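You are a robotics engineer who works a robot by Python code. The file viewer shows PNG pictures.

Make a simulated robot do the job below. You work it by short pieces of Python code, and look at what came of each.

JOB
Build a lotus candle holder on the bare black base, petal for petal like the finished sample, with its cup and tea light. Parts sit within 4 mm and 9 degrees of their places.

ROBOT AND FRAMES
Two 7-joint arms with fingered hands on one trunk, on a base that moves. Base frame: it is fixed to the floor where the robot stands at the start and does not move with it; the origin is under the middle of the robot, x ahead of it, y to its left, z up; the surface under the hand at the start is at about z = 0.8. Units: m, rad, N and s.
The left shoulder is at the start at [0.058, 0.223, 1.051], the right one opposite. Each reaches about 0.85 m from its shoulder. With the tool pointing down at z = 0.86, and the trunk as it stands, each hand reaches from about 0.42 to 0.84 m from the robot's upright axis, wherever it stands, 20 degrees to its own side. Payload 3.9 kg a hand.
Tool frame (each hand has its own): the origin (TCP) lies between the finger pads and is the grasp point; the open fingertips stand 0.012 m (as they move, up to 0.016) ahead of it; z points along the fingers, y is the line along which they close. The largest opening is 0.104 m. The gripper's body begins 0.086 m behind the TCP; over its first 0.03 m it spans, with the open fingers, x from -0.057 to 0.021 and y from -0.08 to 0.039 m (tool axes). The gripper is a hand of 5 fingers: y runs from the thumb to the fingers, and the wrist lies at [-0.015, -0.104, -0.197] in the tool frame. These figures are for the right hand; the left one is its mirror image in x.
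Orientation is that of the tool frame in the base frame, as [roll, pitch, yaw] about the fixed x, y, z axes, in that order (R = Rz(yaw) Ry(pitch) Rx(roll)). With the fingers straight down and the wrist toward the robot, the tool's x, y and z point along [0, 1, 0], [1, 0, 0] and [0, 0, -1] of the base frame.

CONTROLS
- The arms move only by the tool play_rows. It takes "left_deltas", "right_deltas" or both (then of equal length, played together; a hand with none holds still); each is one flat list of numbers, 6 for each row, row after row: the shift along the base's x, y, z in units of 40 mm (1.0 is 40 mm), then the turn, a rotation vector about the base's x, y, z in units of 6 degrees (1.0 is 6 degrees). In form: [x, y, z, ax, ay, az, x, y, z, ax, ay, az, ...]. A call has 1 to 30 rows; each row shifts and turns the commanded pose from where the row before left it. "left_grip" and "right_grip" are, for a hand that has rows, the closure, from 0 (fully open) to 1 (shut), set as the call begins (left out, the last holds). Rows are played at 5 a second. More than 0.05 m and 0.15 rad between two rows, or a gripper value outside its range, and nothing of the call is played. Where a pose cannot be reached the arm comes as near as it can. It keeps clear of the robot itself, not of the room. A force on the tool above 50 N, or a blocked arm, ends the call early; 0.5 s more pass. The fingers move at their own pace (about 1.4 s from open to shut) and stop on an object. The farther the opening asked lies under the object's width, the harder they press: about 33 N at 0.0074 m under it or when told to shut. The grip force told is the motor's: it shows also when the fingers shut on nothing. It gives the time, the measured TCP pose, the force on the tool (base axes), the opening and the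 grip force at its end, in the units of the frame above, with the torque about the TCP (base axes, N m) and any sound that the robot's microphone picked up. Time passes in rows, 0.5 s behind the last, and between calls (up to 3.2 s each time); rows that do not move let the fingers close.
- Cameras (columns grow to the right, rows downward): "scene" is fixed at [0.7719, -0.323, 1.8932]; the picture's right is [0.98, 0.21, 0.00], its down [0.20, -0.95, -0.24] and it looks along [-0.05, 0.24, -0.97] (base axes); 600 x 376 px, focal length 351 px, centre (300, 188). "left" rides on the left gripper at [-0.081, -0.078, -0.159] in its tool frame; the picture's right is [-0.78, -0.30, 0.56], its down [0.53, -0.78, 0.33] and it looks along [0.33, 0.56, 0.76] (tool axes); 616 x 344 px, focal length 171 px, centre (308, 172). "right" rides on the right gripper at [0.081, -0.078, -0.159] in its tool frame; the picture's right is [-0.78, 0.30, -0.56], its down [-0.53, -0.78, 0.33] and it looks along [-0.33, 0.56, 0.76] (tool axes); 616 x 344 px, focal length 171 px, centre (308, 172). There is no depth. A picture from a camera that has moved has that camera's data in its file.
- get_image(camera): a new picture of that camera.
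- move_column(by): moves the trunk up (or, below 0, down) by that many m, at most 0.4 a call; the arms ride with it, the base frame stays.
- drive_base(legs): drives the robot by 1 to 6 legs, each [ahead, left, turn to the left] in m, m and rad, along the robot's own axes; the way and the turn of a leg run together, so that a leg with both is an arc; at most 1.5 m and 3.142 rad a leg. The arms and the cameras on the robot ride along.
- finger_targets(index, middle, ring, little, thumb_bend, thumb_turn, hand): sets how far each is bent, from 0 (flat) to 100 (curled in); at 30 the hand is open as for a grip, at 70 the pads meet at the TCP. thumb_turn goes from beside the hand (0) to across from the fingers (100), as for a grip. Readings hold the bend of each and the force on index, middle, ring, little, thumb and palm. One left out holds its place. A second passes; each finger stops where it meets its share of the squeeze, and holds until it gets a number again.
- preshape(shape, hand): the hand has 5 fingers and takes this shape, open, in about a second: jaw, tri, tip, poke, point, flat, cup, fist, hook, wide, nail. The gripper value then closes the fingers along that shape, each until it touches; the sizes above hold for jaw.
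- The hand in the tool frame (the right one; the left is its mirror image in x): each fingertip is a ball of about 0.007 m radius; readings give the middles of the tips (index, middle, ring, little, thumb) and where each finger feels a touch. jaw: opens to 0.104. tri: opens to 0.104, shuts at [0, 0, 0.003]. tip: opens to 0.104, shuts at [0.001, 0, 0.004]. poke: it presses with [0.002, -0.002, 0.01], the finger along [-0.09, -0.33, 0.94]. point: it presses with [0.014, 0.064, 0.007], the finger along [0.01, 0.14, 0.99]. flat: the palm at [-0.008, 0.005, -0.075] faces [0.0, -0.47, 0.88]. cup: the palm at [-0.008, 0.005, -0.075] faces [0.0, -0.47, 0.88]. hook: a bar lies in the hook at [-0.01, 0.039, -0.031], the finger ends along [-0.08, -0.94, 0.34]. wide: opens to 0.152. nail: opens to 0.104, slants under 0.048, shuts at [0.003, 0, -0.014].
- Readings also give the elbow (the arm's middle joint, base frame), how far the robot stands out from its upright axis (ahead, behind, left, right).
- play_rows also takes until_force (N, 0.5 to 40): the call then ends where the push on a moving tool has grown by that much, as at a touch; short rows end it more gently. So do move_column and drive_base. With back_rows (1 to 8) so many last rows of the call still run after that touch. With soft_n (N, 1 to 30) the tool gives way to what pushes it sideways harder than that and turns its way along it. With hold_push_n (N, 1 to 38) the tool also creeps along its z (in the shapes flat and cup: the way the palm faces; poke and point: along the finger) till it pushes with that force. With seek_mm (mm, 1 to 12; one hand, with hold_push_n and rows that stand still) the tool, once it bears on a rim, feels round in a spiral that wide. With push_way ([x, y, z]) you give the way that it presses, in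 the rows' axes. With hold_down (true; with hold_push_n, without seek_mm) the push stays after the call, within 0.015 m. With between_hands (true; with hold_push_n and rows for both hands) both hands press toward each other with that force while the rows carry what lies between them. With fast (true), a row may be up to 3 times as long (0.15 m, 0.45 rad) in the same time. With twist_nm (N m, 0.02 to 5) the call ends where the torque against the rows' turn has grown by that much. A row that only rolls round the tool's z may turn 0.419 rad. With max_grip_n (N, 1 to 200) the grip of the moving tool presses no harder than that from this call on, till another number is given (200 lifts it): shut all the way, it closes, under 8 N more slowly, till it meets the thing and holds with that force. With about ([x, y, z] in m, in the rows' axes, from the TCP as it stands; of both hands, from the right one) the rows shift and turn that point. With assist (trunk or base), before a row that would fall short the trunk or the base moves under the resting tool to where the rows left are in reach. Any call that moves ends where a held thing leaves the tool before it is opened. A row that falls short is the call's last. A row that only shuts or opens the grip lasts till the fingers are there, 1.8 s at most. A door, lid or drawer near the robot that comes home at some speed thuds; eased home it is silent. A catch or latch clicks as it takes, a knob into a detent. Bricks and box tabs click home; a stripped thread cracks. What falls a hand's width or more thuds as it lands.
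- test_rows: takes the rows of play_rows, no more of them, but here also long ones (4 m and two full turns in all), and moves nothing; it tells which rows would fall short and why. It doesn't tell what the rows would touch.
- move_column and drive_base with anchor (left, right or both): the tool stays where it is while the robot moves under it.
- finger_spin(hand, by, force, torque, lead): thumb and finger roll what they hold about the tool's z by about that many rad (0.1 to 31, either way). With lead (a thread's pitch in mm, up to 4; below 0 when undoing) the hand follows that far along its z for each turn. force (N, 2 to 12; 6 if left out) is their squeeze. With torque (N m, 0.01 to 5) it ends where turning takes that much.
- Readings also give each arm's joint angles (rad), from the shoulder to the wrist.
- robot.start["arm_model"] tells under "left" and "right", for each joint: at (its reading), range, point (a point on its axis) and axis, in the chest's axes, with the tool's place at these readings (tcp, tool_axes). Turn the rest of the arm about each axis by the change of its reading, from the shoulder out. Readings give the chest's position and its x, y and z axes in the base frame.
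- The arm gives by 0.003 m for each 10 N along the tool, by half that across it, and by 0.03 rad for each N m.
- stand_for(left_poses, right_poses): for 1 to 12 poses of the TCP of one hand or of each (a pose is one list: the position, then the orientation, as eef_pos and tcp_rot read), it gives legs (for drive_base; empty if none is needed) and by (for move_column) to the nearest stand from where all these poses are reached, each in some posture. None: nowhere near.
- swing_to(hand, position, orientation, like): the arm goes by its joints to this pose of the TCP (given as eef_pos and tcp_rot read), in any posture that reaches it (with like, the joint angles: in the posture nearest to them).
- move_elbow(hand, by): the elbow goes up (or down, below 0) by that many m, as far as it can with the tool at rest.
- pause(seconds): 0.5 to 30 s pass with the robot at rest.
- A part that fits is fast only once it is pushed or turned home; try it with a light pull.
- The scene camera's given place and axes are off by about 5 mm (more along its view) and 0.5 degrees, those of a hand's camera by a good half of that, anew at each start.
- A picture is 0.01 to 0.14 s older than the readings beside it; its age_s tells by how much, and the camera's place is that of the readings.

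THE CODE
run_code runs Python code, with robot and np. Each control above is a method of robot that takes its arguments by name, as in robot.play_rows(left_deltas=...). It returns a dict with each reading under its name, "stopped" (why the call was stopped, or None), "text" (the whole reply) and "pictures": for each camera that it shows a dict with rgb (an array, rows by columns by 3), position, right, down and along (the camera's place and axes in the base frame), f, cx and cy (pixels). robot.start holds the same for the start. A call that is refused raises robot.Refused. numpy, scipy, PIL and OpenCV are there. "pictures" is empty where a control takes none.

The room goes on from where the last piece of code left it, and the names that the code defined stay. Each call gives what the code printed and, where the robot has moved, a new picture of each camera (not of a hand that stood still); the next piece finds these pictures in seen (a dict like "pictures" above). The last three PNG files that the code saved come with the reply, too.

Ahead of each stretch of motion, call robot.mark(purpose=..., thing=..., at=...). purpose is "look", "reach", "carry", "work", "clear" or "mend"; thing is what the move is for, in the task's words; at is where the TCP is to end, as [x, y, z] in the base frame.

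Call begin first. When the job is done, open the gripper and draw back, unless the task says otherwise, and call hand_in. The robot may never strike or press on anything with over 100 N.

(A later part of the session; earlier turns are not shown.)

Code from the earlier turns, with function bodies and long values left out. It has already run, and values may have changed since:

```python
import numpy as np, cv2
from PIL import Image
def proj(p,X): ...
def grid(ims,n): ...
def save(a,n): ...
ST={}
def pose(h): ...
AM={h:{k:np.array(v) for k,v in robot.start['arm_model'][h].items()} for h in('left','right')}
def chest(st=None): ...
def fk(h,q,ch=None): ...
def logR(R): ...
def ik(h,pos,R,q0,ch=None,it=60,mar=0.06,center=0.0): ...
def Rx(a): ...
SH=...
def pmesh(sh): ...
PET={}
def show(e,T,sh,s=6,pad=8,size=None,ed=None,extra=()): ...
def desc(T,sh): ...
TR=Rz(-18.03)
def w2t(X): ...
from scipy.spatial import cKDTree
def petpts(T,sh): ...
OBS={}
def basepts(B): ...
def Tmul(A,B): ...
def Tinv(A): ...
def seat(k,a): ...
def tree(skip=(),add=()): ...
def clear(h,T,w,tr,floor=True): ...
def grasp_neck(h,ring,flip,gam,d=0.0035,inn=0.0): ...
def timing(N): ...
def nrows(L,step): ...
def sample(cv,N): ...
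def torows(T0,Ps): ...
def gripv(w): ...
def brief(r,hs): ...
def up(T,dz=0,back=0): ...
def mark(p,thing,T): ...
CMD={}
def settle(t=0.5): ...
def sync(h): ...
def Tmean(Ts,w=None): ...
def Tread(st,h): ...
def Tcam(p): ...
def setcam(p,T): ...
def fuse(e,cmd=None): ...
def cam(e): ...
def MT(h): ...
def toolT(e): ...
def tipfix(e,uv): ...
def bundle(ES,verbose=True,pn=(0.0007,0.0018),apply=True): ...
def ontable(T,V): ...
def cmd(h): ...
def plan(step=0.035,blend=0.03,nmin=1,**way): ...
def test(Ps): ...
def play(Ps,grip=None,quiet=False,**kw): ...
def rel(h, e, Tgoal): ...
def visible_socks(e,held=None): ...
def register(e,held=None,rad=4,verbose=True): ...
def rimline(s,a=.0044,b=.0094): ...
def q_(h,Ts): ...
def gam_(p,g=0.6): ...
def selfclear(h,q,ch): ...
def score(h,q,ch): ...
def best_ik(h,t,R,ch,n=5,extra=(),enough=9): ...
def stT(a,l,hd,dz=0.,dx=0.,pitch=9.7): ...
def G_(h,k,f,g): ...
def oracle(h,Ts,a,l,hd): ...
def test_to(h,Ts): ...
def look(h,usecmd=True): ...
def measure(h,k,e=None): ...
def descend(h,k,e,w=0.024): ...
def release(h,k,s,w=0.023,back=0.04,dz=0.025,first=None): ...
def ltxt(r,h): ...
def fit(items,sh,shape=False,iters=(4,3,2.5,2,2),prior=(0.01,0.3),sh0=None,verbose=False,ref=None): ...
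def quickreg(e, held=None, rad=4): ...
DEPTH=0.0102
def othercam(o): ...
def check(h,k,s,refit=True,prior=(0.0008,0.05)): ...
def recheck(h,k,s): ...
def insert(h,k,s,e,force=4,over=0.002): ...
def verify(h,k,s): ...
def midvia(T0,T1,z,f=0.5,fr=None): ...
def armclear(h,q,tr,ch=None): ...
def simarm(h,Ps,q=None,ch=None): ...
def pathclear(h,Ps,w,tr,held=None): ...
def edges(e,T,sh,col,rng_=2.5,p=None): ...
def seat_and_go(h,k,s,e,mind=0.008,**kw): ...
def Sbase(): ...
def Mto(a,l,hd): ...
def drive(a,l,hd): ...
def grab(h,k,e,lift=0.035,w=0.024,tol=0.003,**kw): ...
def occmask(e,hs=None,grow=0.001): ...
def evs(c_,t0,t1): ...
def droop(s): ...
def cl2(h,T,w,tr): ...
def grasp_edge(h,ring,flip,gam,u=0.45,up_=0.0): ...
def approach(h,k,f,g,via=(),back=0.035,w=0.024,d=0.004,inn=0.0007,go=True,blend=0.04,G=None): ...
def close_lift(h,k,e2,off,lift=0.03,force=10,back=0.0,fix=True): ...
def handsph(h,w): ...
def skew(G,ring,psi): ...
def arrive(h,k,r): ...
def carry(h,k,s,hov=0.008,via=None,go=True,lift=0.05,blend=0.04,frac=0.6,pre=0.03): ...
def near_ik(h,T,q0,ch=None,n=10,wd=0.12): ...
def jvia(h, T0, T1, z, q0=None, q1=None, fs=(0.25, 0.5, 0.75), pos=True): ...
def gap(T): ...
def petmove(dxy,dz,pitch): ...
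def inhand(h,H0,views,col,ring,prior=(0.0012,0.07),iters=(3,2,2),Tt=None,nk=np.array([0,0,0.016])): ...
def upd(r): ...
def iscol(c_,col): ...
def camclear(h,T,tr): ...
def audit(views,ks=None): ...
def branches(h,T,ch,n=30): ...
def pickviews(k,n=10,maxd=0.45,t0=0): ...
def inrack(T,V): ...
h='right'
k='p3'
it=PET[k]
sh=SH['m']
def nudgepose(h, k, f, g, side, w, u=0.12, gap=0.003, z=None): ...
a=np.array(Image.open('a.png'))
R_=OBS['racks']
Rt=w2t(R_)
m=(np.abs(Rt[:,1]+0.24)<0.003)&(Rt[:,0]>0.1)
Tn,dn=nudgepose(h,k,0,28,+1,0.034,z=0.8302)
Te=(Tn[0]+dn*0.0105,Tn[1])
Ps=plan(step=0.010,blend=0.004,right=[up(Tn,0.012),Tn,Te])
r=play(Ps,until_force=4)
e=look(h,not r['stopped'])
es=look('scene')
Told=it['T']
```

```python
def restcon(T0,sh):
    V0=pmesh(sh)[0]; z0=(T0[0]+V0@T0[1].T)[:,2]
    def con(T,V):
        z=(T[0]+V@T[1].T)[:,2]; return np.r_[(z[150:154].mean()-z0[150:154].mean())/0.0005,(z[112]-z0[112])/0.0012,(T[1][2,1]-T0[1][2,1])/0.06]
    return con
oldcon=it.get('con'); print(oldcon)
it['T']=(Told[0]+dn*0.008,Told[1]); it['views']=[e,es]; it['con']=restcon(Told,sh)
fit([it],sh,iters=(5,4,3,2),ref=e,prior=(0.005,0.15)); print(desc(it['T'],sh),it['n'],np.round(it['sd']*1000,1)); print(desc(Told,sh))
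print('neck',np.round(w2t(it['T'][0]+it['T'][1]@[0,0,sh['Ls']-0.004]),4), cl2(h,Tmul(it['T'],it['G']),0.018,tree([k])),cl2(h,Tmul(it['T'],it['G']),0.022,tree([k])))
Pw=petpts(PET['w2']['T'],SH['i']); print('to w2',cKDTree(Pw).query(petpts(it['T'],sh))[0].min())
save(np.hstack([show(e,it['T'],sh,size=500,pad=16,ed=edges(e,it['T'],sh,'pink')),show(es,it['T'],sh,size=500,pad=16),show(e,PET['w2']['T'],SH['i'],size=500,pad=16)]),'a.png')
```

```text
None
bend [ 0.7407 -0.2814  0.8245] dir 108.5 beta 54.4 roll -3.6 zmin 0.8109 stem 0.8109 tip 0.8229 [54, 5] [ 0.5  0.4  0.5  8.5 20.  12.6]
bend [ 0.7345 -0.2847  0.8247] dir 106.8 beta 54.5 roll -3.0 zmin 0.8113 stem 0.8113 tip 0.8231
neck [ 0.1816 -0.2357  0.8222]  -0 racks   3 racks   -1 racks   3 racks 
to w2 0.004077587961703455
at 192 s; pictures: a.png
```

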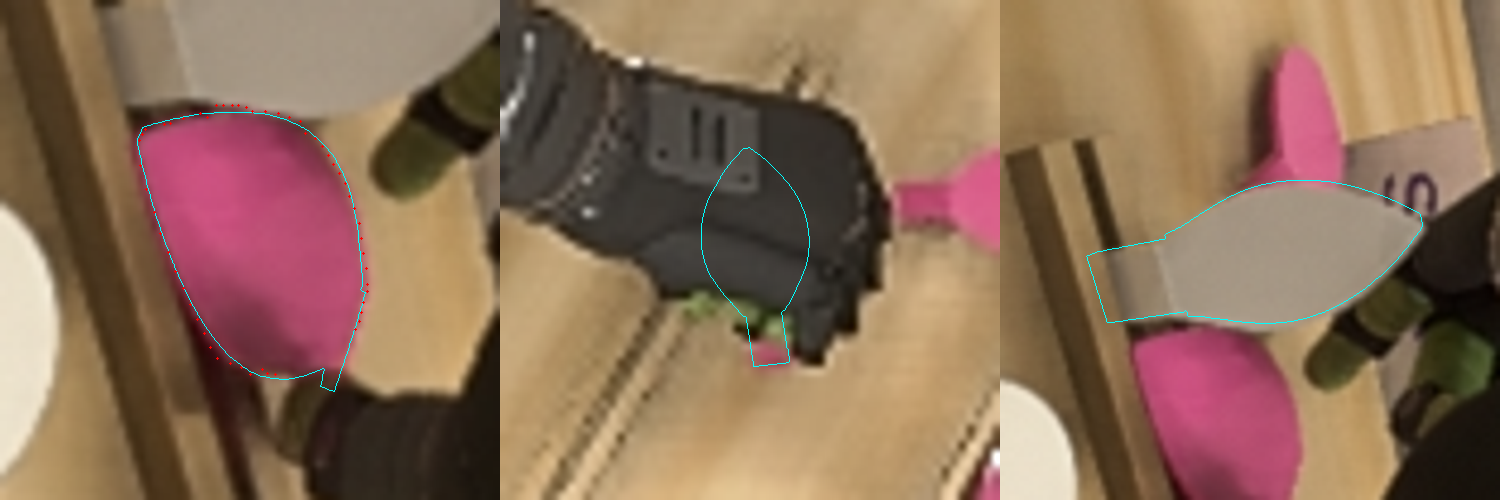

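```python
tr=tree([k])
for g in (26,30,33):
  for d in (0.003,0.004,0.005,0.006):
    G=grasp_neck(h,'m',0,g,d=d,inn=0.0007); s=''
    for w_,oy in((0.018,0),(0.018,-0.0012),(0.020,-0.002),(0.0127,0)):
        Tp=Tmul(it['T'],(G[0]+[0,oy,0],G[1])); s+=' | '+cl2(h,Tp,w_,tr)
    print(g,d,s)
```

```text
26 0.003  |  -0 racks   3 racks  |   0 racks   3 racks  |   0 racks   3 racks  |   1 racks   4 racks 
26 0.004  |  -0 racks   3 racks  |   0 racks   3 racks  |   0 racks   3 racks  |   1 racks   3 racks 
26 0.005  |  -1 racks   2 racks  |   0 racks   2 racks  |   0 racks   2 racks  |   1 racks   3 racks 
26 0.006  |  -1 racks   2 racks  |   0 racks   2 racks  |   0 racks   2 racks  |   1 racks   2 racks 
30 0.003  |   0 racks   4 racks  |   1 racks   4 racks  |   1 racks   4 racks  |   1 racks   4 racks 
30 0.004  |  -0 racks   3 racks  |   1 racks   3 racks  |   0 racks   3 racks  |   1 racks   4 racks 
30 0.005  |  -0 racks   3 racks  |   0 racks   3 racks  |   0 racks   3 racks  |   1 racks   3 racks 
30 0.006  |  -0 racks   2 racks  |   1 racks   2 racks  |   0 racks   2 racks  |   1 racks   3 racks 
33 0.003  |   0 racks   4 racks  |   1 racks   4 racks  |   1 racks   4 racks  |   2 racks   4 racks 
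33 0.004  |   0 racks   4 racks  |   1 racks   4 racks  |   1 racks   4 racks  |   2 racks   4 racks 
33 0.005  |  -0 racks   3 racks  |   1 racks   3 racks  |   1 racks   3 racks  |   2 racks   4 racks 
33 0.006  |  -0 racks   3 racks  |   1 racks   3 racks  |   1 racks   3 racks  |   2 racks   3 racks
at 192 s; pictures: none, as the robot has not moved
```

```python
G=grasp_neck(h,'m',0,30,d=0.004,inn=0.0005); it['G']=(G[0]+[0,-0.001,0],G[1]); it['nk']=G[0]+0.003*G[1][:,2]
Tp=Tmul(it['T'],it['G']); CMD[h]=toolT(e); Ta=up(Tp,0.016)
print(w2t(CMD[h][0]),w2t(Ta[0]))
Ps=plan(step=0.008,blend=0.004,right=[up(CMD[h],0.005),Ta]); print(pathclear(h,Ps[h],0.034,tree([k])), [round(clear(h,T,0.034,tree())[0]*1000) for T in Ps[h]])
mark('reach','pink petal',Tp); r=play(Ps)
e=look(h); es=look('scene'); it['views']=[e,es]; it['con']=restcon(Told,sh); e=measure(h,k,e)
Tp=Tmul(it['T'],it['G']); print(cl2(h,Tp,0.018,tree([k])),[round(clear(h,up(Tp,z),0.018,tree())[0]*1000,1) for z in(0.016,0.012,0.008,0.004,0)])
```

```text
[ 0.1797 -0.2242  0.8339] [ 0.1816 -0.2345  0.8414]
hand 3 6 7 8 8 (racks)
  arm min 113 end 113 q [2.23, 1.37, -2.21, 2.21, -2.41, 1.24, -2.25] elbow z 1.074 [1, 4, 7, 8, 8]
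right t 192.8 stop: None pos [0.7432, -0.2834, 0.8415] F [0.5, -0.3, 0.8] w 0.0304 gf 0.0 ff [0.0, 0.1, 0.0, 0.1, 0.0, 0.0] q [2.231, 1.375, -2.199, 2.211, -2.414, 1.241, -2.25]
    right joints allow a turn about the tool's z of: [5.585, -0.524]
   err mm [ 0.9 -0.1  0.1] deg [-0.1   0.07  0.01]
 was bend [ 0.7407 -0.2814  0.8245] dir 108.5 beta 54.4 roll -3.6 zmin 0.8109 stem 0.8109 tip 0.8229
 now bend [ 0.7427 -0.2809  0.8248] dir 110.4 beta 54.1 roll -3.4 zmin 0.8111 stem 0.8111 tip 0.8235 [71, 0] [0.5 0.3 0.5]
  2 racks   4 racks  [np.float64(6.8), np.float64(4.1), np.float64(2.3), np.float64(0.8), np.float64(0.2)]
at 193 s; pictures: scene, right, a.png
```

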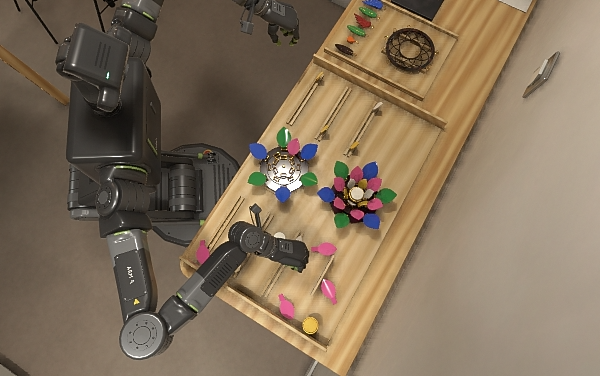

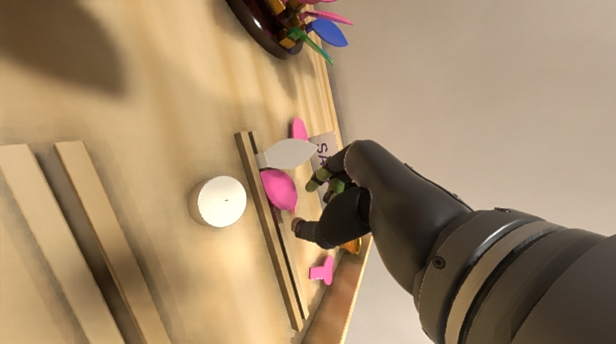

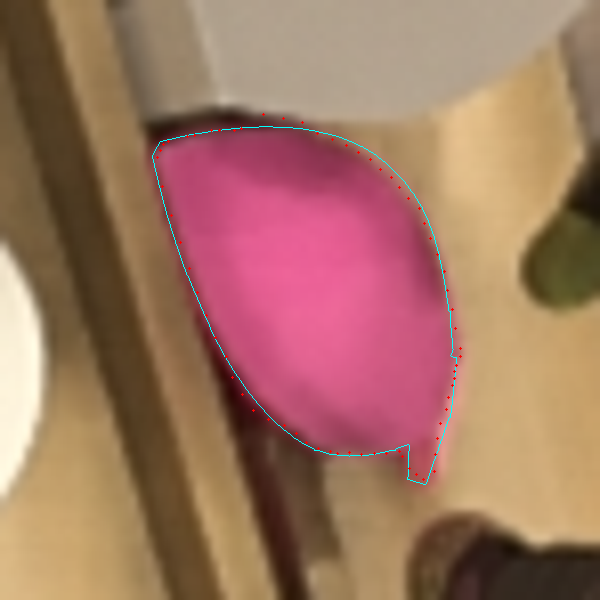

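```python
it['G']=(G[0]+[0,-0.0005,0],G[1]); Tp=Tmul(it['T'],it['G']); CMD[h]=toolT(e)
r=play(plan(step=0.007,right=[up(Tp,0.009),Tp]),grip={h:0.021},until_force=5,quiet=True)
e2,off=arrive(h,k,r); print(ST.get('right_touch'))
it['con']=None
if np.linalg.norm(off)<0.003 and not r['stopped']: e3=close_lift(h,k,e2,off,lift=0.035,fix=np.linalg.norm(off)>0.002)
else: save(show(e2,it['T'],sh,size=600,pad=10),'a.png')
```

```text
right t 194.1 stop: None pos [0.7448, -0.2824, 0.8256] F [-0.4, -0.8, 0.3] w 0.0195 gf 0.0 ff [0.0, 0.0, 0.1, 0.1, 0.0, 0.1] q [2.197, 1.386, -2.211, 2.203, -2.447, 1.185, -2.251]
    right joints allow a turn about the tool's z of: [5.585, -0.349]
 offset from grasp (petal frame) mm [-0.4 -1.4 -0.3] world [ 1.5 -0.   0.2] 55 [-1.  -0.5  0.6]
None
 closed w 0.008 gf 4.3 [7.1, 0.1, 0.0, 0.0, 7.1, 0.0] [0.6, 0.4, 0.6]
 lifted None w 0.0065 gf 4.7 [5.3, 0.1, 0.1, 0.0, 5.4, 0.0] [[0.0013, 0.0062, 0.0038], None, None, None, [0.0015, -0.0084, 0.0035]]
 in hand: neck [ 0.9 -1.6  4.1] rot change (petal axes) [0.7 3.6 0.7] [46] rms 0.59 sd deg [1.  0.6 0.9] touch in petal [-0.3 -0.5 17.4]
at 196 s; pictures: scene, right, a.png
```

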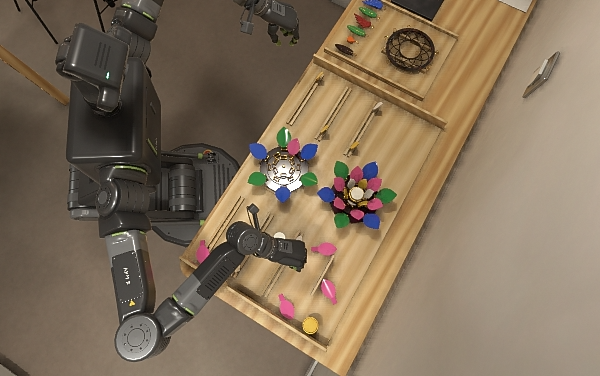

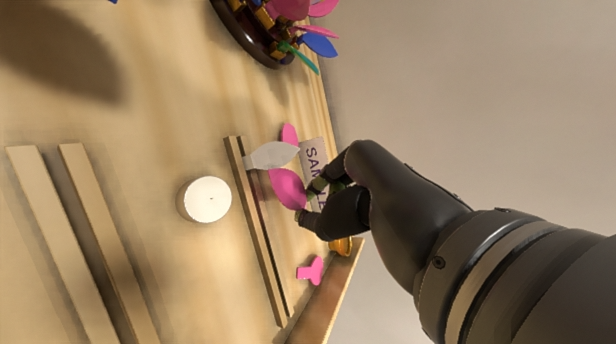

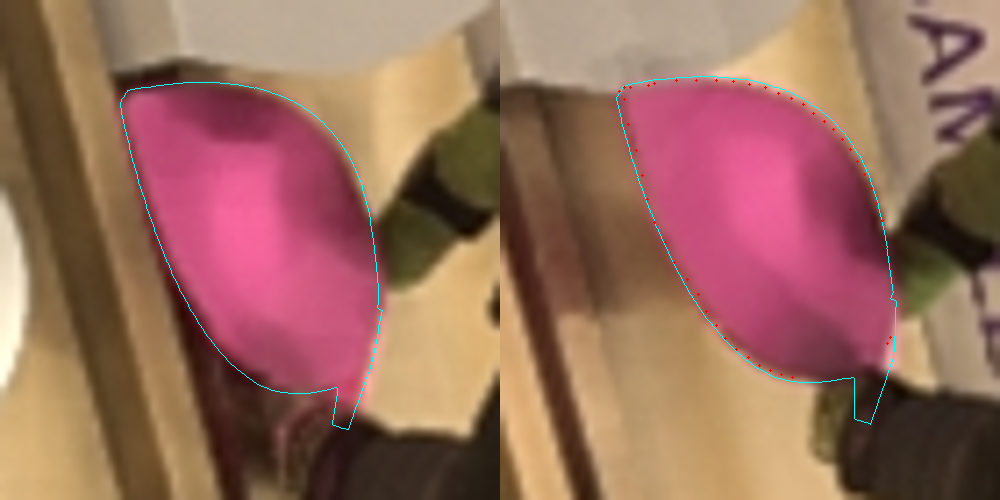

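```python
s=('m',150); H=it['H']; T0=CMD[h]; Tpl=Tmul(seat(*s),Tinv(H)); Th=up(Tpl,DEPTH+0.008)
print('to w2',cKDTree(petpts(PET['w2']['T'],SH['i'])).query(petpts(Tmul(T0,H),sh))[0].min(), 'turn',np.degrees(np.linalg.norm(logR(Th[1]@T0[1].T))))
T1=(T0[0]+TR@[0,-0.008,0.04],T0[1])
via=[T1,midvia(T1,Th,0.955,0.5,0.6)]
carry(h,k,s,via=via,go=False)
```

```text
to w2 0.0011110154808671691 turn 62.55280129803745
15 every row is in reach
hand 38 52 42 36 51 76 65 58 58 63 54 45 30 16 10 (p1)
  petal 5 23 36 37 46 69 62 50 50 55 45 36 24 11 9
  arm min 110 end 110 q [2.04, 0.98, -1.99, 2.14, -1.67, 0.47, -2.13] elbow z 1.097 | seated  -2 base    2 base
at 196 s; pictures: scene
```

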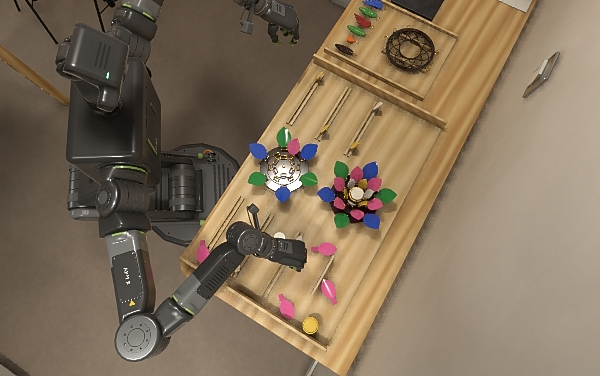

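```python
e=carry(h,k,s,via=via)
```

```text
15 every row is in reach
hand 38 52 42 36 51 76 65 58 58 63 54 45 30 16 10 (p1)
  petal 5 23 36 37 46 69 62 50 50 55 45 36 24 11 9
  arm min 110 end 110 q [2.04, 0.98, -1.99, 2.14, -1.67, 0.47, -2.13] elbow z 1.097 | seated  -2 base    2 base  
right t 200.5 stop: None pos [0.6148, 0.0298, 0.8773] F [0.0, -0.6, 0.3] w 0.0079 gf 4.6 ff [5.5, 0.0, 0.0, 0.0, 5.5, 0.0] q [1.953, 0.995, -1.895, 2.142, -1.7, 0.522, -2.136]
    right joints allow a turn about the tool's z of: [6.109, 0.0]
   err mm [0.  0.8 0.7] deg [ 0.06 -0.29 -0.1 ]
rms 0.62 base [ 0.6418 -0.0034] -18.01 [0.066  0.0456 0.0285] [0.839 0.849 0.859] sd [0.0002 0.0002 0.0004]
 mounts [-0.082  -0.0767 -0.1589] [ 0.0823 -0.079  -0.159 ]
 tool corr mm [(-0.5, -0.1, -0.6), (0.3, -0.1, 0.3), (0.8, 0.8, -0.3), (0.5, -0.4, -0.2), (-0.3, 0.0, -0.4), (0.7, 0.2, 0.3)]
 socks 3 [0.  0.1 0. ]
 in hand: neck [ 0.2 -1.5  4.1] rot change (petal axes) [-0.6  0.2 -0.5] [34, 3, 24] rms 0.35 sd deg [1.  0.6 0.8] touch in petal [ 0.1 -0.3 17.4]
 stem end in socket frame [-0.8 -0.8  7.9] [-0.7  0.3 -0.5]
at 200 s; pictures: scene, right, a.png
```

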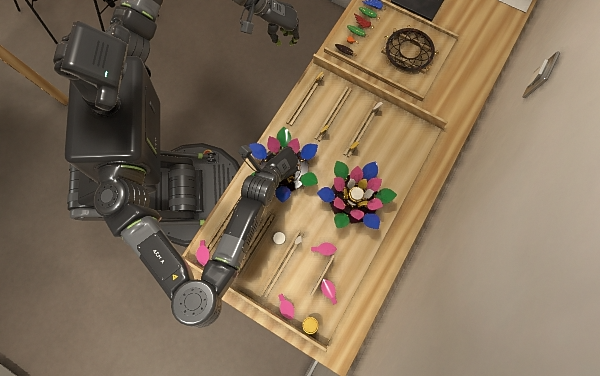

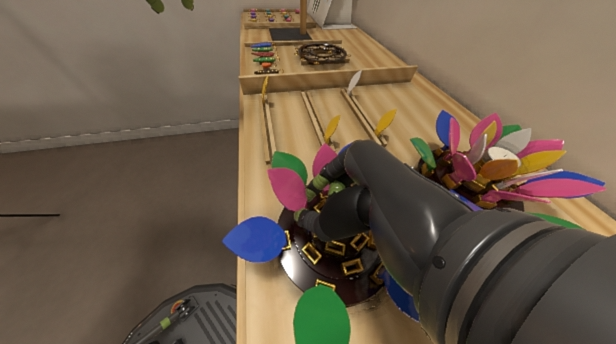

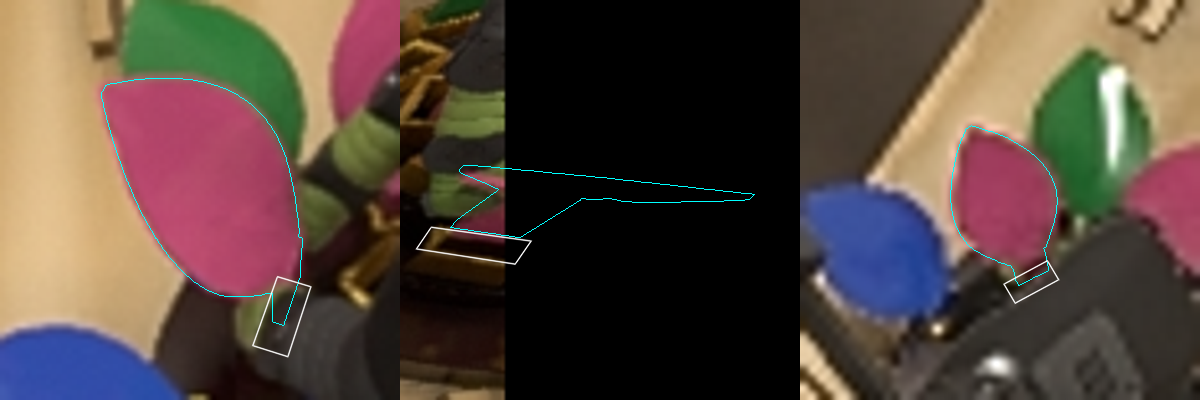

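```python
e=seat_and_go(h,k,s,e)
```

```text
None of 12 [0.1, -0.8, 2.8] w 0.0084 gf 4.6 [5.5, 0.0, 0.0, 0.1, 5.9, 0.1] []
 in hand: neck [ 0.9 -1.   4.1] rot change (petal axes) [-1.8  1.1 -1.3] [31, 0, 20] rms 0.55 sd deg [1.1 0.9 0.9] touch in petal [-0.7 -0.3 17.7]
 stem end in socket frame [  0.5  -0.8 -10.4] [-1.7  0.9 -1.3]
 tips over rim [[0.7, -11.2, 6.7], [-0.2, 12.3, 6.9]]
right t 206.7 stop: None pos [0.6286, 0.0122, 0.9154] F [0.3, 0.5, -0.8] w 0.0208 gf 0.0 ff [0.0, 0.0, 0.0, 0.0, 0.1, 0.0] q [2.014, 1.042, -1.836, 2.093, -1.433, 0.614, -2.347]
    right joints allow a turn about the tool's z of: [5.934, -0.349]
 placed p3 ('m', 150) [  3.6  -3.3 -11.4] [-5.  -1.7 -2.3] [29, 15, 25]
at 207 s; pictures: scene, right, a.png, b.png
```

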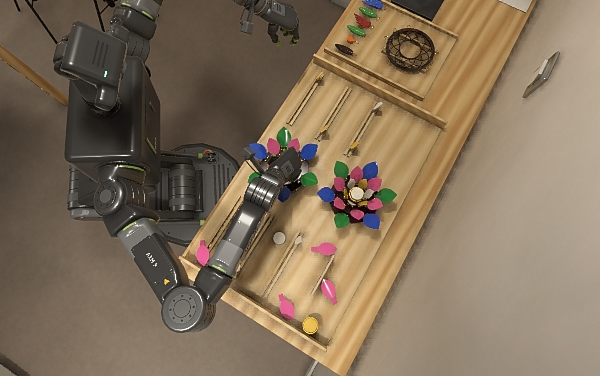

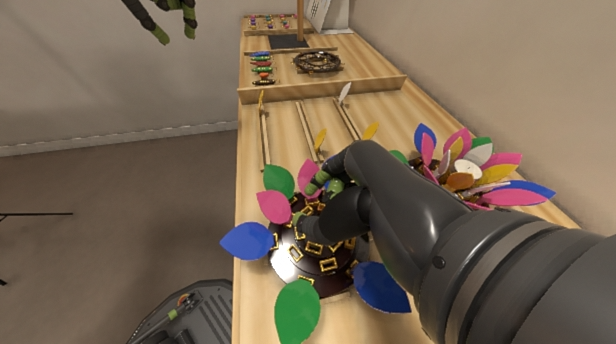

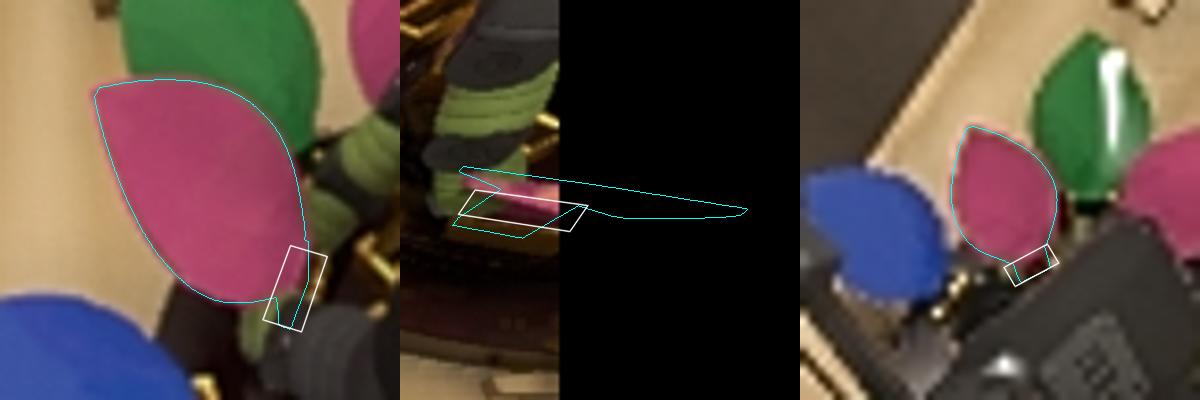

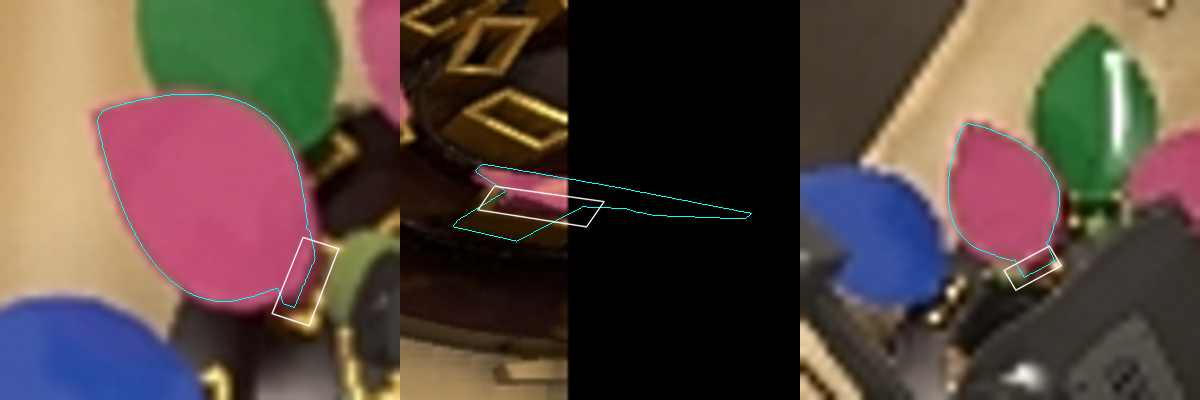

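```python
PET['p3']['T']=droop(('m',150))
k='p5'; it=PET[k]; print(desc(it['T'],sh),len(it['views']), it.get('con'))
tr=tree([k]); q0=np.array(ST['right_joint angles'])
for g in (26,29,32,35):
    G=grasp_neck(h,'m',0,g,d=0.004,inn=0.0007); Tp=Tmul(it['T'],G); Tpl=Tmul(Tmul(seat('m',-150),(np.zeros(3),np.eye(3))),G)
    print(g,cl2(h,Tp,0.022,tr),camclear(h,Tp,tr),'tilt %.0f'%np.degrees(np.arccos(-Tp[1][2,2])),'| place',cl2(h,Tpl,0.021,tr))
    print('    vertical',[round(clear(h,up(Tp,z),0.022,tr)[0]*1000) for z in(0.01,0.02,0.03,0.05,0.07)],' axis',[round(clear(h,up(Tp,0,z),0.022,tr)[0]*1000) for z in(0.01,0.02,0.03,0.05,0.07)])
G=grasp_neck(h,'m',0,31,d=0.004,inn=0.0007); Tp=Tmul(it['T'],G)
for sc,q in branches(h,Tp,chest()): print('pick %.2f'%sc,np.round(q,2))
for sc,q in branches(h,Tmul(seat('m',-150),G),chest()): print('place %.2f'%sc,np.round(q,2))
print([np.round(x,2) for x in AM['right']['range']] if 'range' in AM['right'] else AM['right'].keys())
```

```text
bend [ 0.8706 -0.3551  0.8233] dir 126.8 beta 62.5 roll 0.2 zmin 0.8125 stem 0.8125 tip 0.8134 14 <function ontable at 0x7f07b1c1cfe0>
26  36 sign    0 sign   (48, 'w2') tilt 37 | place   1 base    4 p3    
    vertical [7, 13, 20, 34, 49]  axis [2, 4, 5, 11, 16]
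29  36 sign    3 sign   (54, 'w2') tilt 34 | place   1 base    4 p3    
    vertical [9, 15, 22, 35, 49]  axis [5, 6, 8, 14, 19]
32  36 sign    6 sign   (61, 'w2') tilt 31 | place   1 base    4 p3    
    vertical [11, 18, 23, 36, 50]  axis [7, 9, 11, 16, 22]
35  36 sign    8 sign   (68, 'w2') tilt 28 | place   1 base    3 base  
    vertical [14, 19, 25, 37, 50]  axis [10, 12, 14, 19, 25]
pick 0.87 [ 1.46  1.34 -1.39  1.64  0.93 -0.85  0.03]
pick 0.19 [ 1.5  -0.21  1.44  1.64  2.54  1.31  1.16]
pick -0.89 [ 0.82  0.25  0.55  1.64  0.11 -1.54 -1.11]
place 0.60 [ 1.94  0.72 -1.96  1.61 -0.57  1.14  2.39]
place 0.60 [ 1.61  0.76 -1.48  1.61  2.26 -1.32 -0.54]
place 0.43 [ 1.8   0.75 -1.76  1.61  2.43 -1.21 -0.65]
place 0.43 [ 1.67  0.76 -1.56  1.61 -0.83  1.29  2.57]
[array([-1.15,  2.97]), array([-0.4 ,  2.57]), array([-2.57,  2.57]), array([0.03, 2.51]), array([-2.86,  2.86]), array([-2.01,  2.01]), array([-3.,  3.])]
at 207 s; pictures: none, as the robot has not moved
```

```python
def jpath(h,q0,q1,n=16,ch=None):
    return [fk(h,q0*(1-f)+q1*f,ch)[:2] for f in np.linspace(0,1,n)]
Tst=up(CMD[h],0.05); qs,_=ik(h,Tst[0],Tst[1],q0,None,it=20,mar=0.0)
Tpre=up(Tp,0.06); q1=near_ik(h,Tpre,np.array([1.7,1.3,-1.6,1.64,0.93,-0.85,0.03])); print(np.round(qs,2),np.round(q1,2))
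P_=jpath(h,qs,q1); tr=tree()
for T in P_: print(np.round(w2t(T[0]),3),'tilt %.0f'%np.degrees(np.arccos(-T[1][2,2])),'clear %.0f %s'%(clear(h,T,0.022,tr)[0]*1000,clear(h,T,0.022,tr)[1]),camclear(h,T,tr))
print('total turn',np.degrees(np.linalg.norm(logR(Tpre[1]@Tst[1].T))), np.degrees(sum(np.linalg.norm(logR(a[1]@b[1].T)) for a,b in zip(P_[1:],P_[:-1]))))
via=[up(CMD[h],0.045)]+jvia(h,Tst,Tpre,0.97,qs,q1,fs=(0.2,0.35,0.5,0.65,0.8))
Ps=plan(blend=0.04,right=via+[Tpre,up(Tp,0.04)]); print(len(Ps[h]),test(Ps)); print(pathclear(h,Ps[h],0.022,tr))
print(np.round([q for q,_ in simarm(h,Ps[h])],2))
```

```text
[ 2.1   1.03 -1.78  2.06 -1.32  0.71 -2.37] [ 1.79  1.35 -1.6   1.65  1.06 -0.94 -0.04]
[-0.018  0.011  0.964] tilt 34 clear 74 p1 (248, 'g3')
[-0.022  0.028  0.996] tilt 52 clear 92 p1 (276, 'g3')
[-0.012  0.041  1.033] tilt 69 clear 120 p1 (287, 'b3')
[0.011 0.049 1.069] tilt 86 clear 133 sample (287, 'sample')
[0.047 0.05  1.102] tilt 101 clear 137 sample (270, 'sample')
[0.092 0.044 1.127] tilt 115 clear 142 sample (253, 'sample')
[0.144 0.029 1.142] tilt 126 clear 148 sample (237, 'w2')
[0.198 0.006 1.145] tilt 131 clear 146 sample (207, 'w2')
[ 0.25  -0.024  1.135] tilt 129 clear 138 sample (178, 'w2')
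[ 0.296 -0.059  1.114] tilt 121 clear 133 sample (149, 'sign')
[ 0.332 -0.098  1.083] tilt 108 clear 125 sign (125, 'sign')
[ 0.356 -0.138  1.045] tilt 94 clear 109 w2 (109, 'w2')
[ 0.367 -0.176  1.002] tilt 79 clear 98 w2 (98, 'w2')
[ 0.365 -0.211  0.96 ] tilt 63 clear 94 w2 (94, 'w2')
[ 0.351 -0.24   0.919] tilt 47 clear 81 sign (96, 'w2')
[ 0.328 -0.264  0.885] tilt 32 clear 43 sign (104, 'w2')
total turn 66.00481385235199 304.49849703368335
 goal q [1.79, 1.35, -1.6, 1.65, 1.06, -0.94, -0.04] score 0.86
50 every row is in reach
hand 46 63 73 77 79 71 66 59 52 46 42 38 35 33 32 31 30 31 25 16 8 2 -2 -3 -2 -0 4 9 16 24 31 24 18 14 13 16 22 31 40 50 60 63 57 51 47 44 43 42 34 29 (w3)
  arm min -113 end -35 q [0.92, 0.25, 0.55, 1.65, 0.06, -1.64, -1.14] elbow z 0.833
[[ 2.03  1.04 -1.82  2.08 -1.41  0.63 -2.36]
 [ 2.07  1.04 -1.79  2.07 -1.35  0.68 -2.36]
 [ 2.06  1.07 -1.77  2.05 -1.27  0.68 -2.38]
 [ 2.02  1.12 -1.76  2.04 -1.18  0.65 -2.4 ]
 [ 1.97  1.16 -1.75  2.02 -1.09  0.63 -2.43]
 [ 1.93  1.2  -1.73  2.01 -1.    0.61 -2.45]
 [ 1.88  1.23 -1.72  1.99 -0.91  0.59 -2.48]
 [ 1.84  1.26 -1.7   1.98 -0.81  0.56 -2.5 ]
 [ 1.79  1.29 -1.68  1.97 -0.71  0.54 -2.53]
 [ 1.74  1.32 -1.66  1.96 -0.6   0.53 -2.56]
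 [ 1.68  1.35 -1.64  1.96 -0.49  0.51 -2.58]
 [ 1.63  1.37 -1.62  1.95 -0.38  0.49 -2.62]
 [ 1.58  1.39 -1.6   1.95 -0.26  0.48 -2.65]
 [ 1.53  1.41 -1.58  1.95 -0.13  0.47 -2.69]
 [ 1.48  1.43 -1.56  1.95 -0.    0.46 -2.72]
 [ 1.43  1.44 -1.55  1.96  0.12  0.45 -2.76]
 [ 1.39  1.46 -1.53  1.97  0.26  0.44 -2.8 ]
 [ 1.35  1.47 -1.52  1.98  0.39  0.44 -2.83]
 [ 1.31  1.49 -1.51  2.    0.53  0.43 -2.88]
 [ 1.28  1.5  -1.5   2.01  0.68  0.44 -2.93]
 [ 1.25  1.51 -1.5   2.03  0.83  0.44 -2.98]
 [ 1.1   1.52 -1.35  2.05  0.96  0.44 -3.  ]
 [ 0.67  1.52 -0.93  2.06  1.05  0.43 -3.  ]
 [ 0.09  1.48 -0.32  2.09  1.13  0.37 -3.  ]
 [-0.1   1.41 -0.1   2.11  1.21  0.3  -3.  ]
 [-0.15  1.3   0.03  2.14  1.26  0.18 -3.  ]
 [-0.13  1.11  0.12  2.16  1.28 -0.01 -3.  ]
 [-0.06  0.88  0.21  2.18  1.23 -0.25 -2.97]
 [-0.    0.74  0.27  2.2   1.11 -0.4  -2.83]
 [ 0.05  0.65  0.3   2.22  1.01 -0.52 -2.69]
 [ 0.09  0.57  0.33  2.24  0.93 -0.63 -2.55]
 [ 0.15  0.52  0.35  2.25  0.85 -0.73 -2.43]
 [ 0.2   0.46  0.37  2.26  0.78 -0.83 -2.31]
 [ 0.25  0.42  0.38  2.26  0.71 -0.91 -2.2 ]
 [ 0.3   0.38  0.39  2.26  0.65 -1.   -2.1 ]
 [ 0.35  0.35  0.4   2.25  0.59 -1.08 -2.  ]
 [ 0.41  0.33  0.4   2.24  0.54 -1.16 -1.91]
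 [ 0.47  0.31  0.41  2.22  0.49 -1.25 -1.82]
 [ 0.53  0.29  0.42  2.19  0.45 -1.32 -1.73]
 [ 0.58  0.28  0.42  2.16  0.4  -1.38 -1.66]
 [ 0.62  0.26  0.43  2.12  0.34 -1.43 -1.58]
 [ 0.67  0.25  0.44  2.07  0.29 -1.48 -1.51]
 [ 0.72  0.25  0.45  2.02  0.24 -1.52 -1.45]
 [ 0.76  0.24  0.46  1.96  0.2  -1.56 -1.38]
 [ 0.81  0.24  0.48  1.9   0.16 -1.6  -1.32]
 [ 0.86  0.24  0.49  1.83  0.12 -1.63 -1.26]
 [ 0.91  0.25  0.51  1.75  0.09 -1.66 -1.2 ]
 [ 0.95  0.26  0.53  1.67  0.06 -1.68 -1.14]
 [ 0.94  0.25  0.55  1.65  0.05 -1.65 -1.14]
 [ 0.92  0.25  0.55  1.65  0.06 -1.64 -1.14]]
at 207 s; pictures: scene
```

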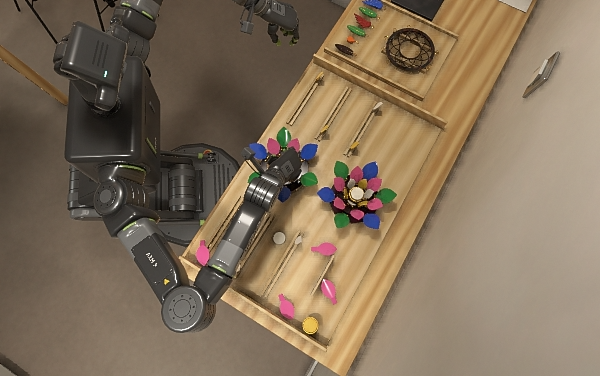

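```python
it['G']=G; it['nk']=G[0]+0.003*G[1][:,2]
Tpre=up(Tp,0.11); q1=near_ik(h,Tpre,q1); print(np.round(q1,2))
P_=jpath(h,qs,q1); print([round(clear(h,T,0.022,tr)[0]*1000) for T in P_])
from scipy.spatial.transform import Rotation as Rot
def rpy(R): return [float(x) for x in Rot.from_matrix(R).as_euler('xyz')]
print(rpy(pose(h)[1]),ST['right_tcp_rot'])
mark('reach','pink petal',Tp)
r=play(plan(right=[Tst]),quiet=True)
try:
    r=upd(robot.swing_to(hand=h,position=[float(x) for x in Tpre[0]],orientation=rpy(Tpre[1]),like=[float(x) for x in q1])); CMD[h]=Tpre if np.linalg.norm(pose(h)[0]-Tpre[0])<0.005 else pose(h); brief(r,[h])
    e=measure(h,k)
except robot.Refused as ex: print('refused',ex)
```

```text
[ 1.91  1.33 -1.59  1.63  1.13 -1.04 -0.11]
[74, 96, 128, 144, 153, 163, 171, 179, 176, 174, 159, 141, 131, 129, 123, 79]
[3.121, -0.6009999999999998, 2.321] [3.121, -0.601, 2.321]
right t 211.4 stop: None pos [0.8715, -0.3587, 0.9335] F [-0.2, -1.0, -0.3] w 0.0208 gf 0.0 ff [0.0, 0.1, 0.0, 0.0, 0.1, 0.1] q [1.817, 1.342, -1.463, 1.648, 1.117, -1.073, -0.12]
 socks 0 []
 was bend [ 0.8706 -0.3551  0.8233] dir 126.8 beta 62.5 roll 0.2 zmin 0.8125 stem 0.8125 tip 0.8134
 now bend [ 0.8709 -0.3566  0.8216] dir 127.6 beta 63.2 roll 0.2 zmin 0.8110 stem 0.8110 tip 0.8111 [61, 0, 1, 14, 45, 3, 6, 6, 3, 0, 1, 56, 55, 54, 51] [0.3 0.2 0.4]
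at 211 s; pictures: scene, right, a.png
```

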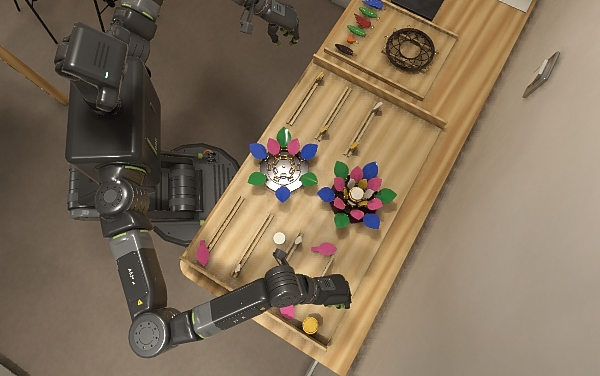

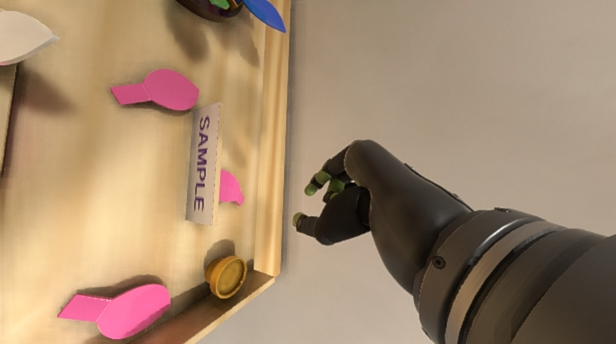

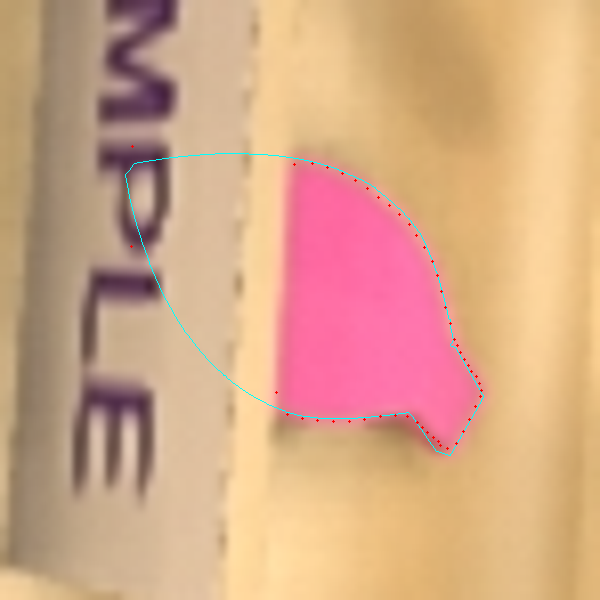

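```python
eP5=e; es=look('scene')
p=cam(e); a=np.array(Image.fromarray(p['rgb']).resize((616*3,344*3),Image.BICUBIC))
for nm in ('sign','cup'):
    for uv in proj(p,OBS[nm][::3]): cv2.circle(a,tuple(int(x) for x in uv*3),1,(0,255,255),-1)
save(a[250:950,450:950],'a.png')
St=w2t(OBS['sign']); print(St.min(0),St.max(0)); Ct=w2t(OBS['cup']); print(Ct.min(0),Ct.max(0))
print([ (x['cam'],x['t']) for x in it['views']])
save(np.array(Image.fromarray(p['rgb']).crop((190,235,270,315)).resize((800,800),Image.BICUBIC)),'b.png')
```

```text
[ 0.2655 -0.285   0.812 ] [ 0.2705 -0.16    0.86  ]
[ 0.2791 -0.386   0.813 ] [ 0.327 -0.338  0.845]
[('scene', 0.0), ('right', 0.0), ('left', 0.0), ('right', 4.1), ('left', 4.1), ('right', 6.8), ('right', 8.9), ('right', 42.4), ('left', 53.8), ('left', 137.3), ('left', 146.6), ('right', 169.7), ('right', 171.8), ('right', 174.5), ('right', 211.4)]
at 211 s; pictures: a.png, b.png
```

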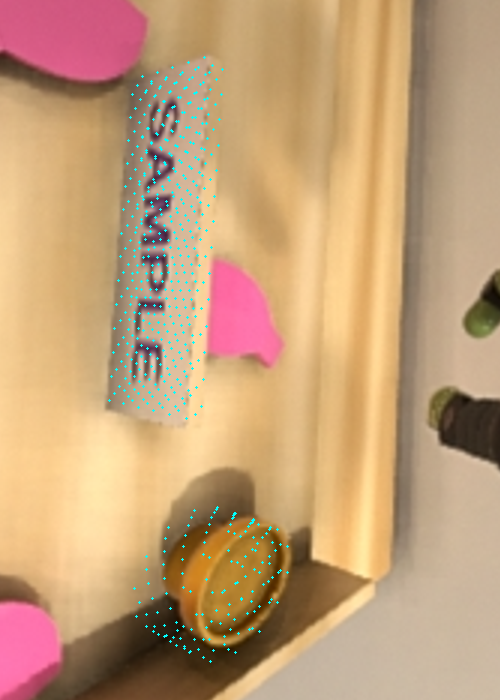

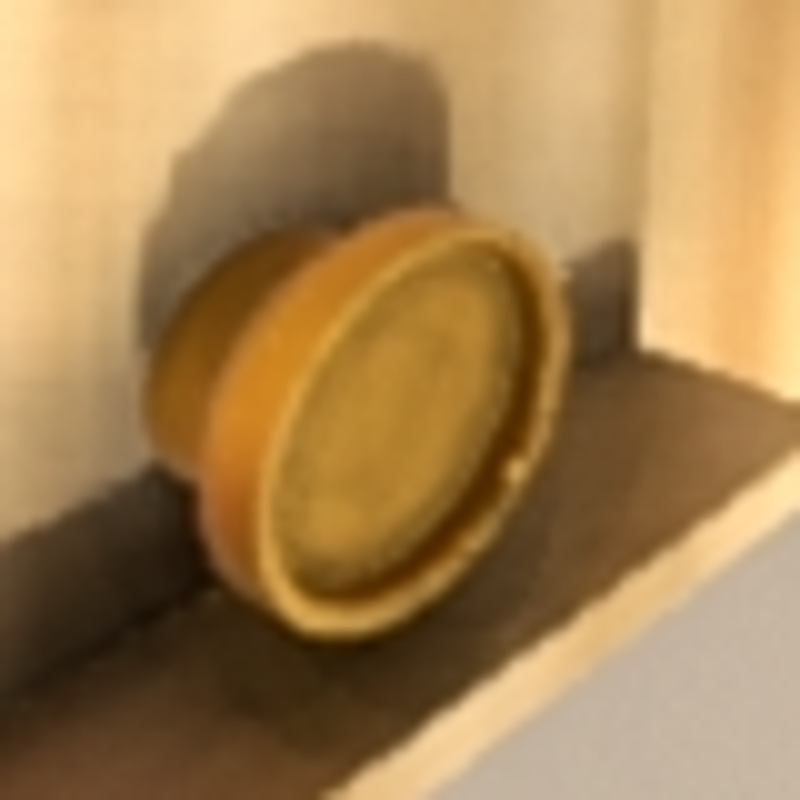

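```python
def maskobs(e,X,grow=1):
    uv=proj(cam(e),X); z=(X-cam(e)['position'])@cam(e)['along']
    if z.min()<0.02: return
    m=np.zeros_like(e['occ']); cv2.fillConvexPoly(m,cv2.convexHull(np.clip(uv-0.5,-3000,3000).round().astype(np.int32)),1)
    if grow: m=cv2.dilate(m,np.ones((2*grow+1,2*grow+1),np.uint8))
    e['occ']=np.maximum(e['occ'],m)
for x_ in it['views']:
    if x_['cam']!='scene':
        if 'occ' not in x_: x_['occ']=occmask(x_)
        maskobs(x_,OBS['sign'],grow=0 if x_ is not eP5 else 1)
fit([it],sh,iters=(3,2,2),ref=eP5); print(desc(it['T'],sh),it['n'],np.round(it['sd']*1000,1)); print(it['off'])
ims=[show(x_,it['T'],sh,size=400,pad=8,ed=edges(x_,it['T'],sh,'pink')) for x_,n in zip(it['views'],it['n']) if n>8]
for k2 in('p4','p6'):
    i2=PET[k2]; i2['views']=list(i2['views'])+[eP5]; print(k2,desc(i2['T'],sh)); fit([i2],sh,iters=(3,2,2)); print(k2,desc(i2['T'],sh),i2['n'])
    ims.append(show(eP5,i2['T'],sh,size=400,pad=8,ed=edges(eP5,i2['T'],sh,'pink')))
save(grid(ims,3),'a.png')
Tp=Tmul(it['T'],it['G']); tr=tree([k]); print(cl2(h,Tp,0.024,tr))
```

```text
bend [ 0.871  -0.3569  0.8218] dir 127.4 beta 63.1 roll 0.5 zmin 0.8111 stem 0.8111 tip 0.8113 [62, 0, 0, 12, 39, 0, 0, 5, 0, 0, 0, 51, 55, 57, 46] [0.3 0.2 0.4 7.4 8.2 3.4]
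[[-1.03 -0.13 -0.05]
 [-0.33 -0.3  -0.06]
 [-0.27 -0.35  0.  ]
 [ 0.08 -0.19  0.13]
 [ 0.03  0.08  0.08]
 [-0.58 -0.41  0.03]
 [-0.51 -0.63 -0.05]
 [ 0.01  0.01 -0.14]]
p4 bend [ 0.8    -0.2276  0.8216] dir 13.0 beta 64.0 roll -0.7 zmin 0.8101 stem 0.8112 tip 0.8102
p4 bend [ 0.8001 -0.2275  0.8217] dir 12.9 beta 64.4 roll -0.5 zmin 0.8099 stem 0.8115 tip 0.8100 [60, 22, 60, 32, 67, 39, 36, 35, 0, 49, 52, 65, 53, 63, 79]
p6 bend [ 0.7295 -0.3954  0.823 ] dir -51.0 beta 63.9 roll -0.1 zmin 0.8117 stem 0.8126 tip 0.8117
p6 bend [ 0.73   -0.3965  0.8227] dir -49.9 beta 64.4 roll 0.2 zmin 0.8108 stem 0.8124 tip 0.8109 [70, 0, 0, 8, 0, 56, 56, 0, 30, 34, 27, 78]
 37 sign    4 sign
at 211 s; pictures: a.png
```

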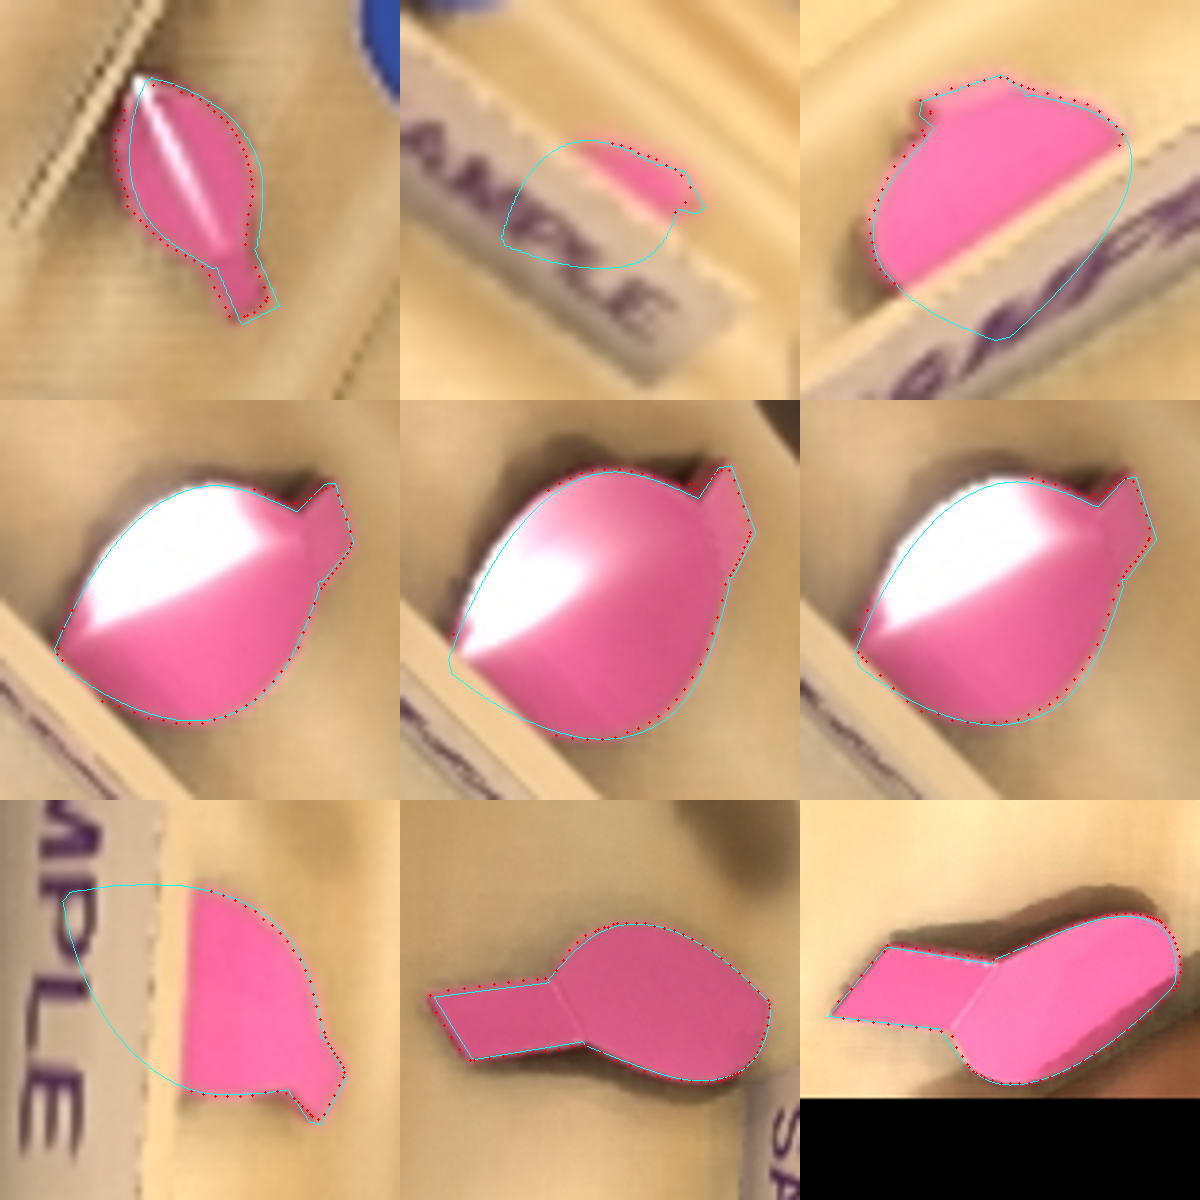

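```python
it['G']=grasp_neck(h,'m',0,32,d=0.004,inn=0.0007); it['nk']=it['G'][0]+0.003*it['G'][1][:,2]; Tp=Tmul(it['T'],it['G'])
CMD[h]=toolT(eP5); Ps=plan(step=0.03,right=[up(Tp,0.06),up(Tp,0.02)]); print(test(Ps),pathclear(h,Ps[h],0.026,tree()))
mark('reach','pink petal',Tp); r=play(Ps,grip={h:0.026})
r=play(plan(step=0.008,right=[Tp]),until_force=5)
e2=look(h,not r['stopped']); X=Tmul(Tinv(it['T']),toolT(e2)); off=X[0]-it['G'][0]; print(np.round(off*1000,1),ST.get('right_touch'))
es=look('scene'); save(np.hstack([show(e2,it['T'],sh,size=500,pad=20),show(es,it['T'],sh,size=500,pad=12)]),'a.png')
```

```text
every row is in reach hand 72 58 43 28 18 14 (sign)
  arm min 124 end 124 q [1.66, 1.35, -1.55, 1.64, 1.01, -0.86, -0.01] elbow z 1.040
right t 213.6 stop: None pos [0.8729, -0.3585, 0.843] F [0.2, 0.0, -0.4] w 0.0228 gf 0.0 ff [0.1, 0.1, 0.1, 0.0, 0.0, 0.0] q [1.702, 1.349, -1.599, 1.646, 1.012, -0.862, -0.002]
    right joints allow a turn about the tool's z of: [2.967, -2.793]
   err mm [ 0.4  0.3 -0.1] deg [-0.18  0.21 -0.12]
right t 215.0 stop: None pos [0.8735, -0.3577, 0.8242] F [0.6, 0.9, 0.1] w 0.0228 gf 0.1 ff [0.1, 0.0, 0.0, 0.0, 0.0, 0.0] q [1.662, 1.342, -1.609, 1.642, 0.972, -0.82, 0.038]
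    right joints allow a turn about the tool's z of: [2.967, -2.793]
   err mm [1.  1.1 1.1] deg [-0.18  0.21 -0.12]
[-0.4 -0.1  0.2] None
at 215 s; pictures: scene, right, a.png
```

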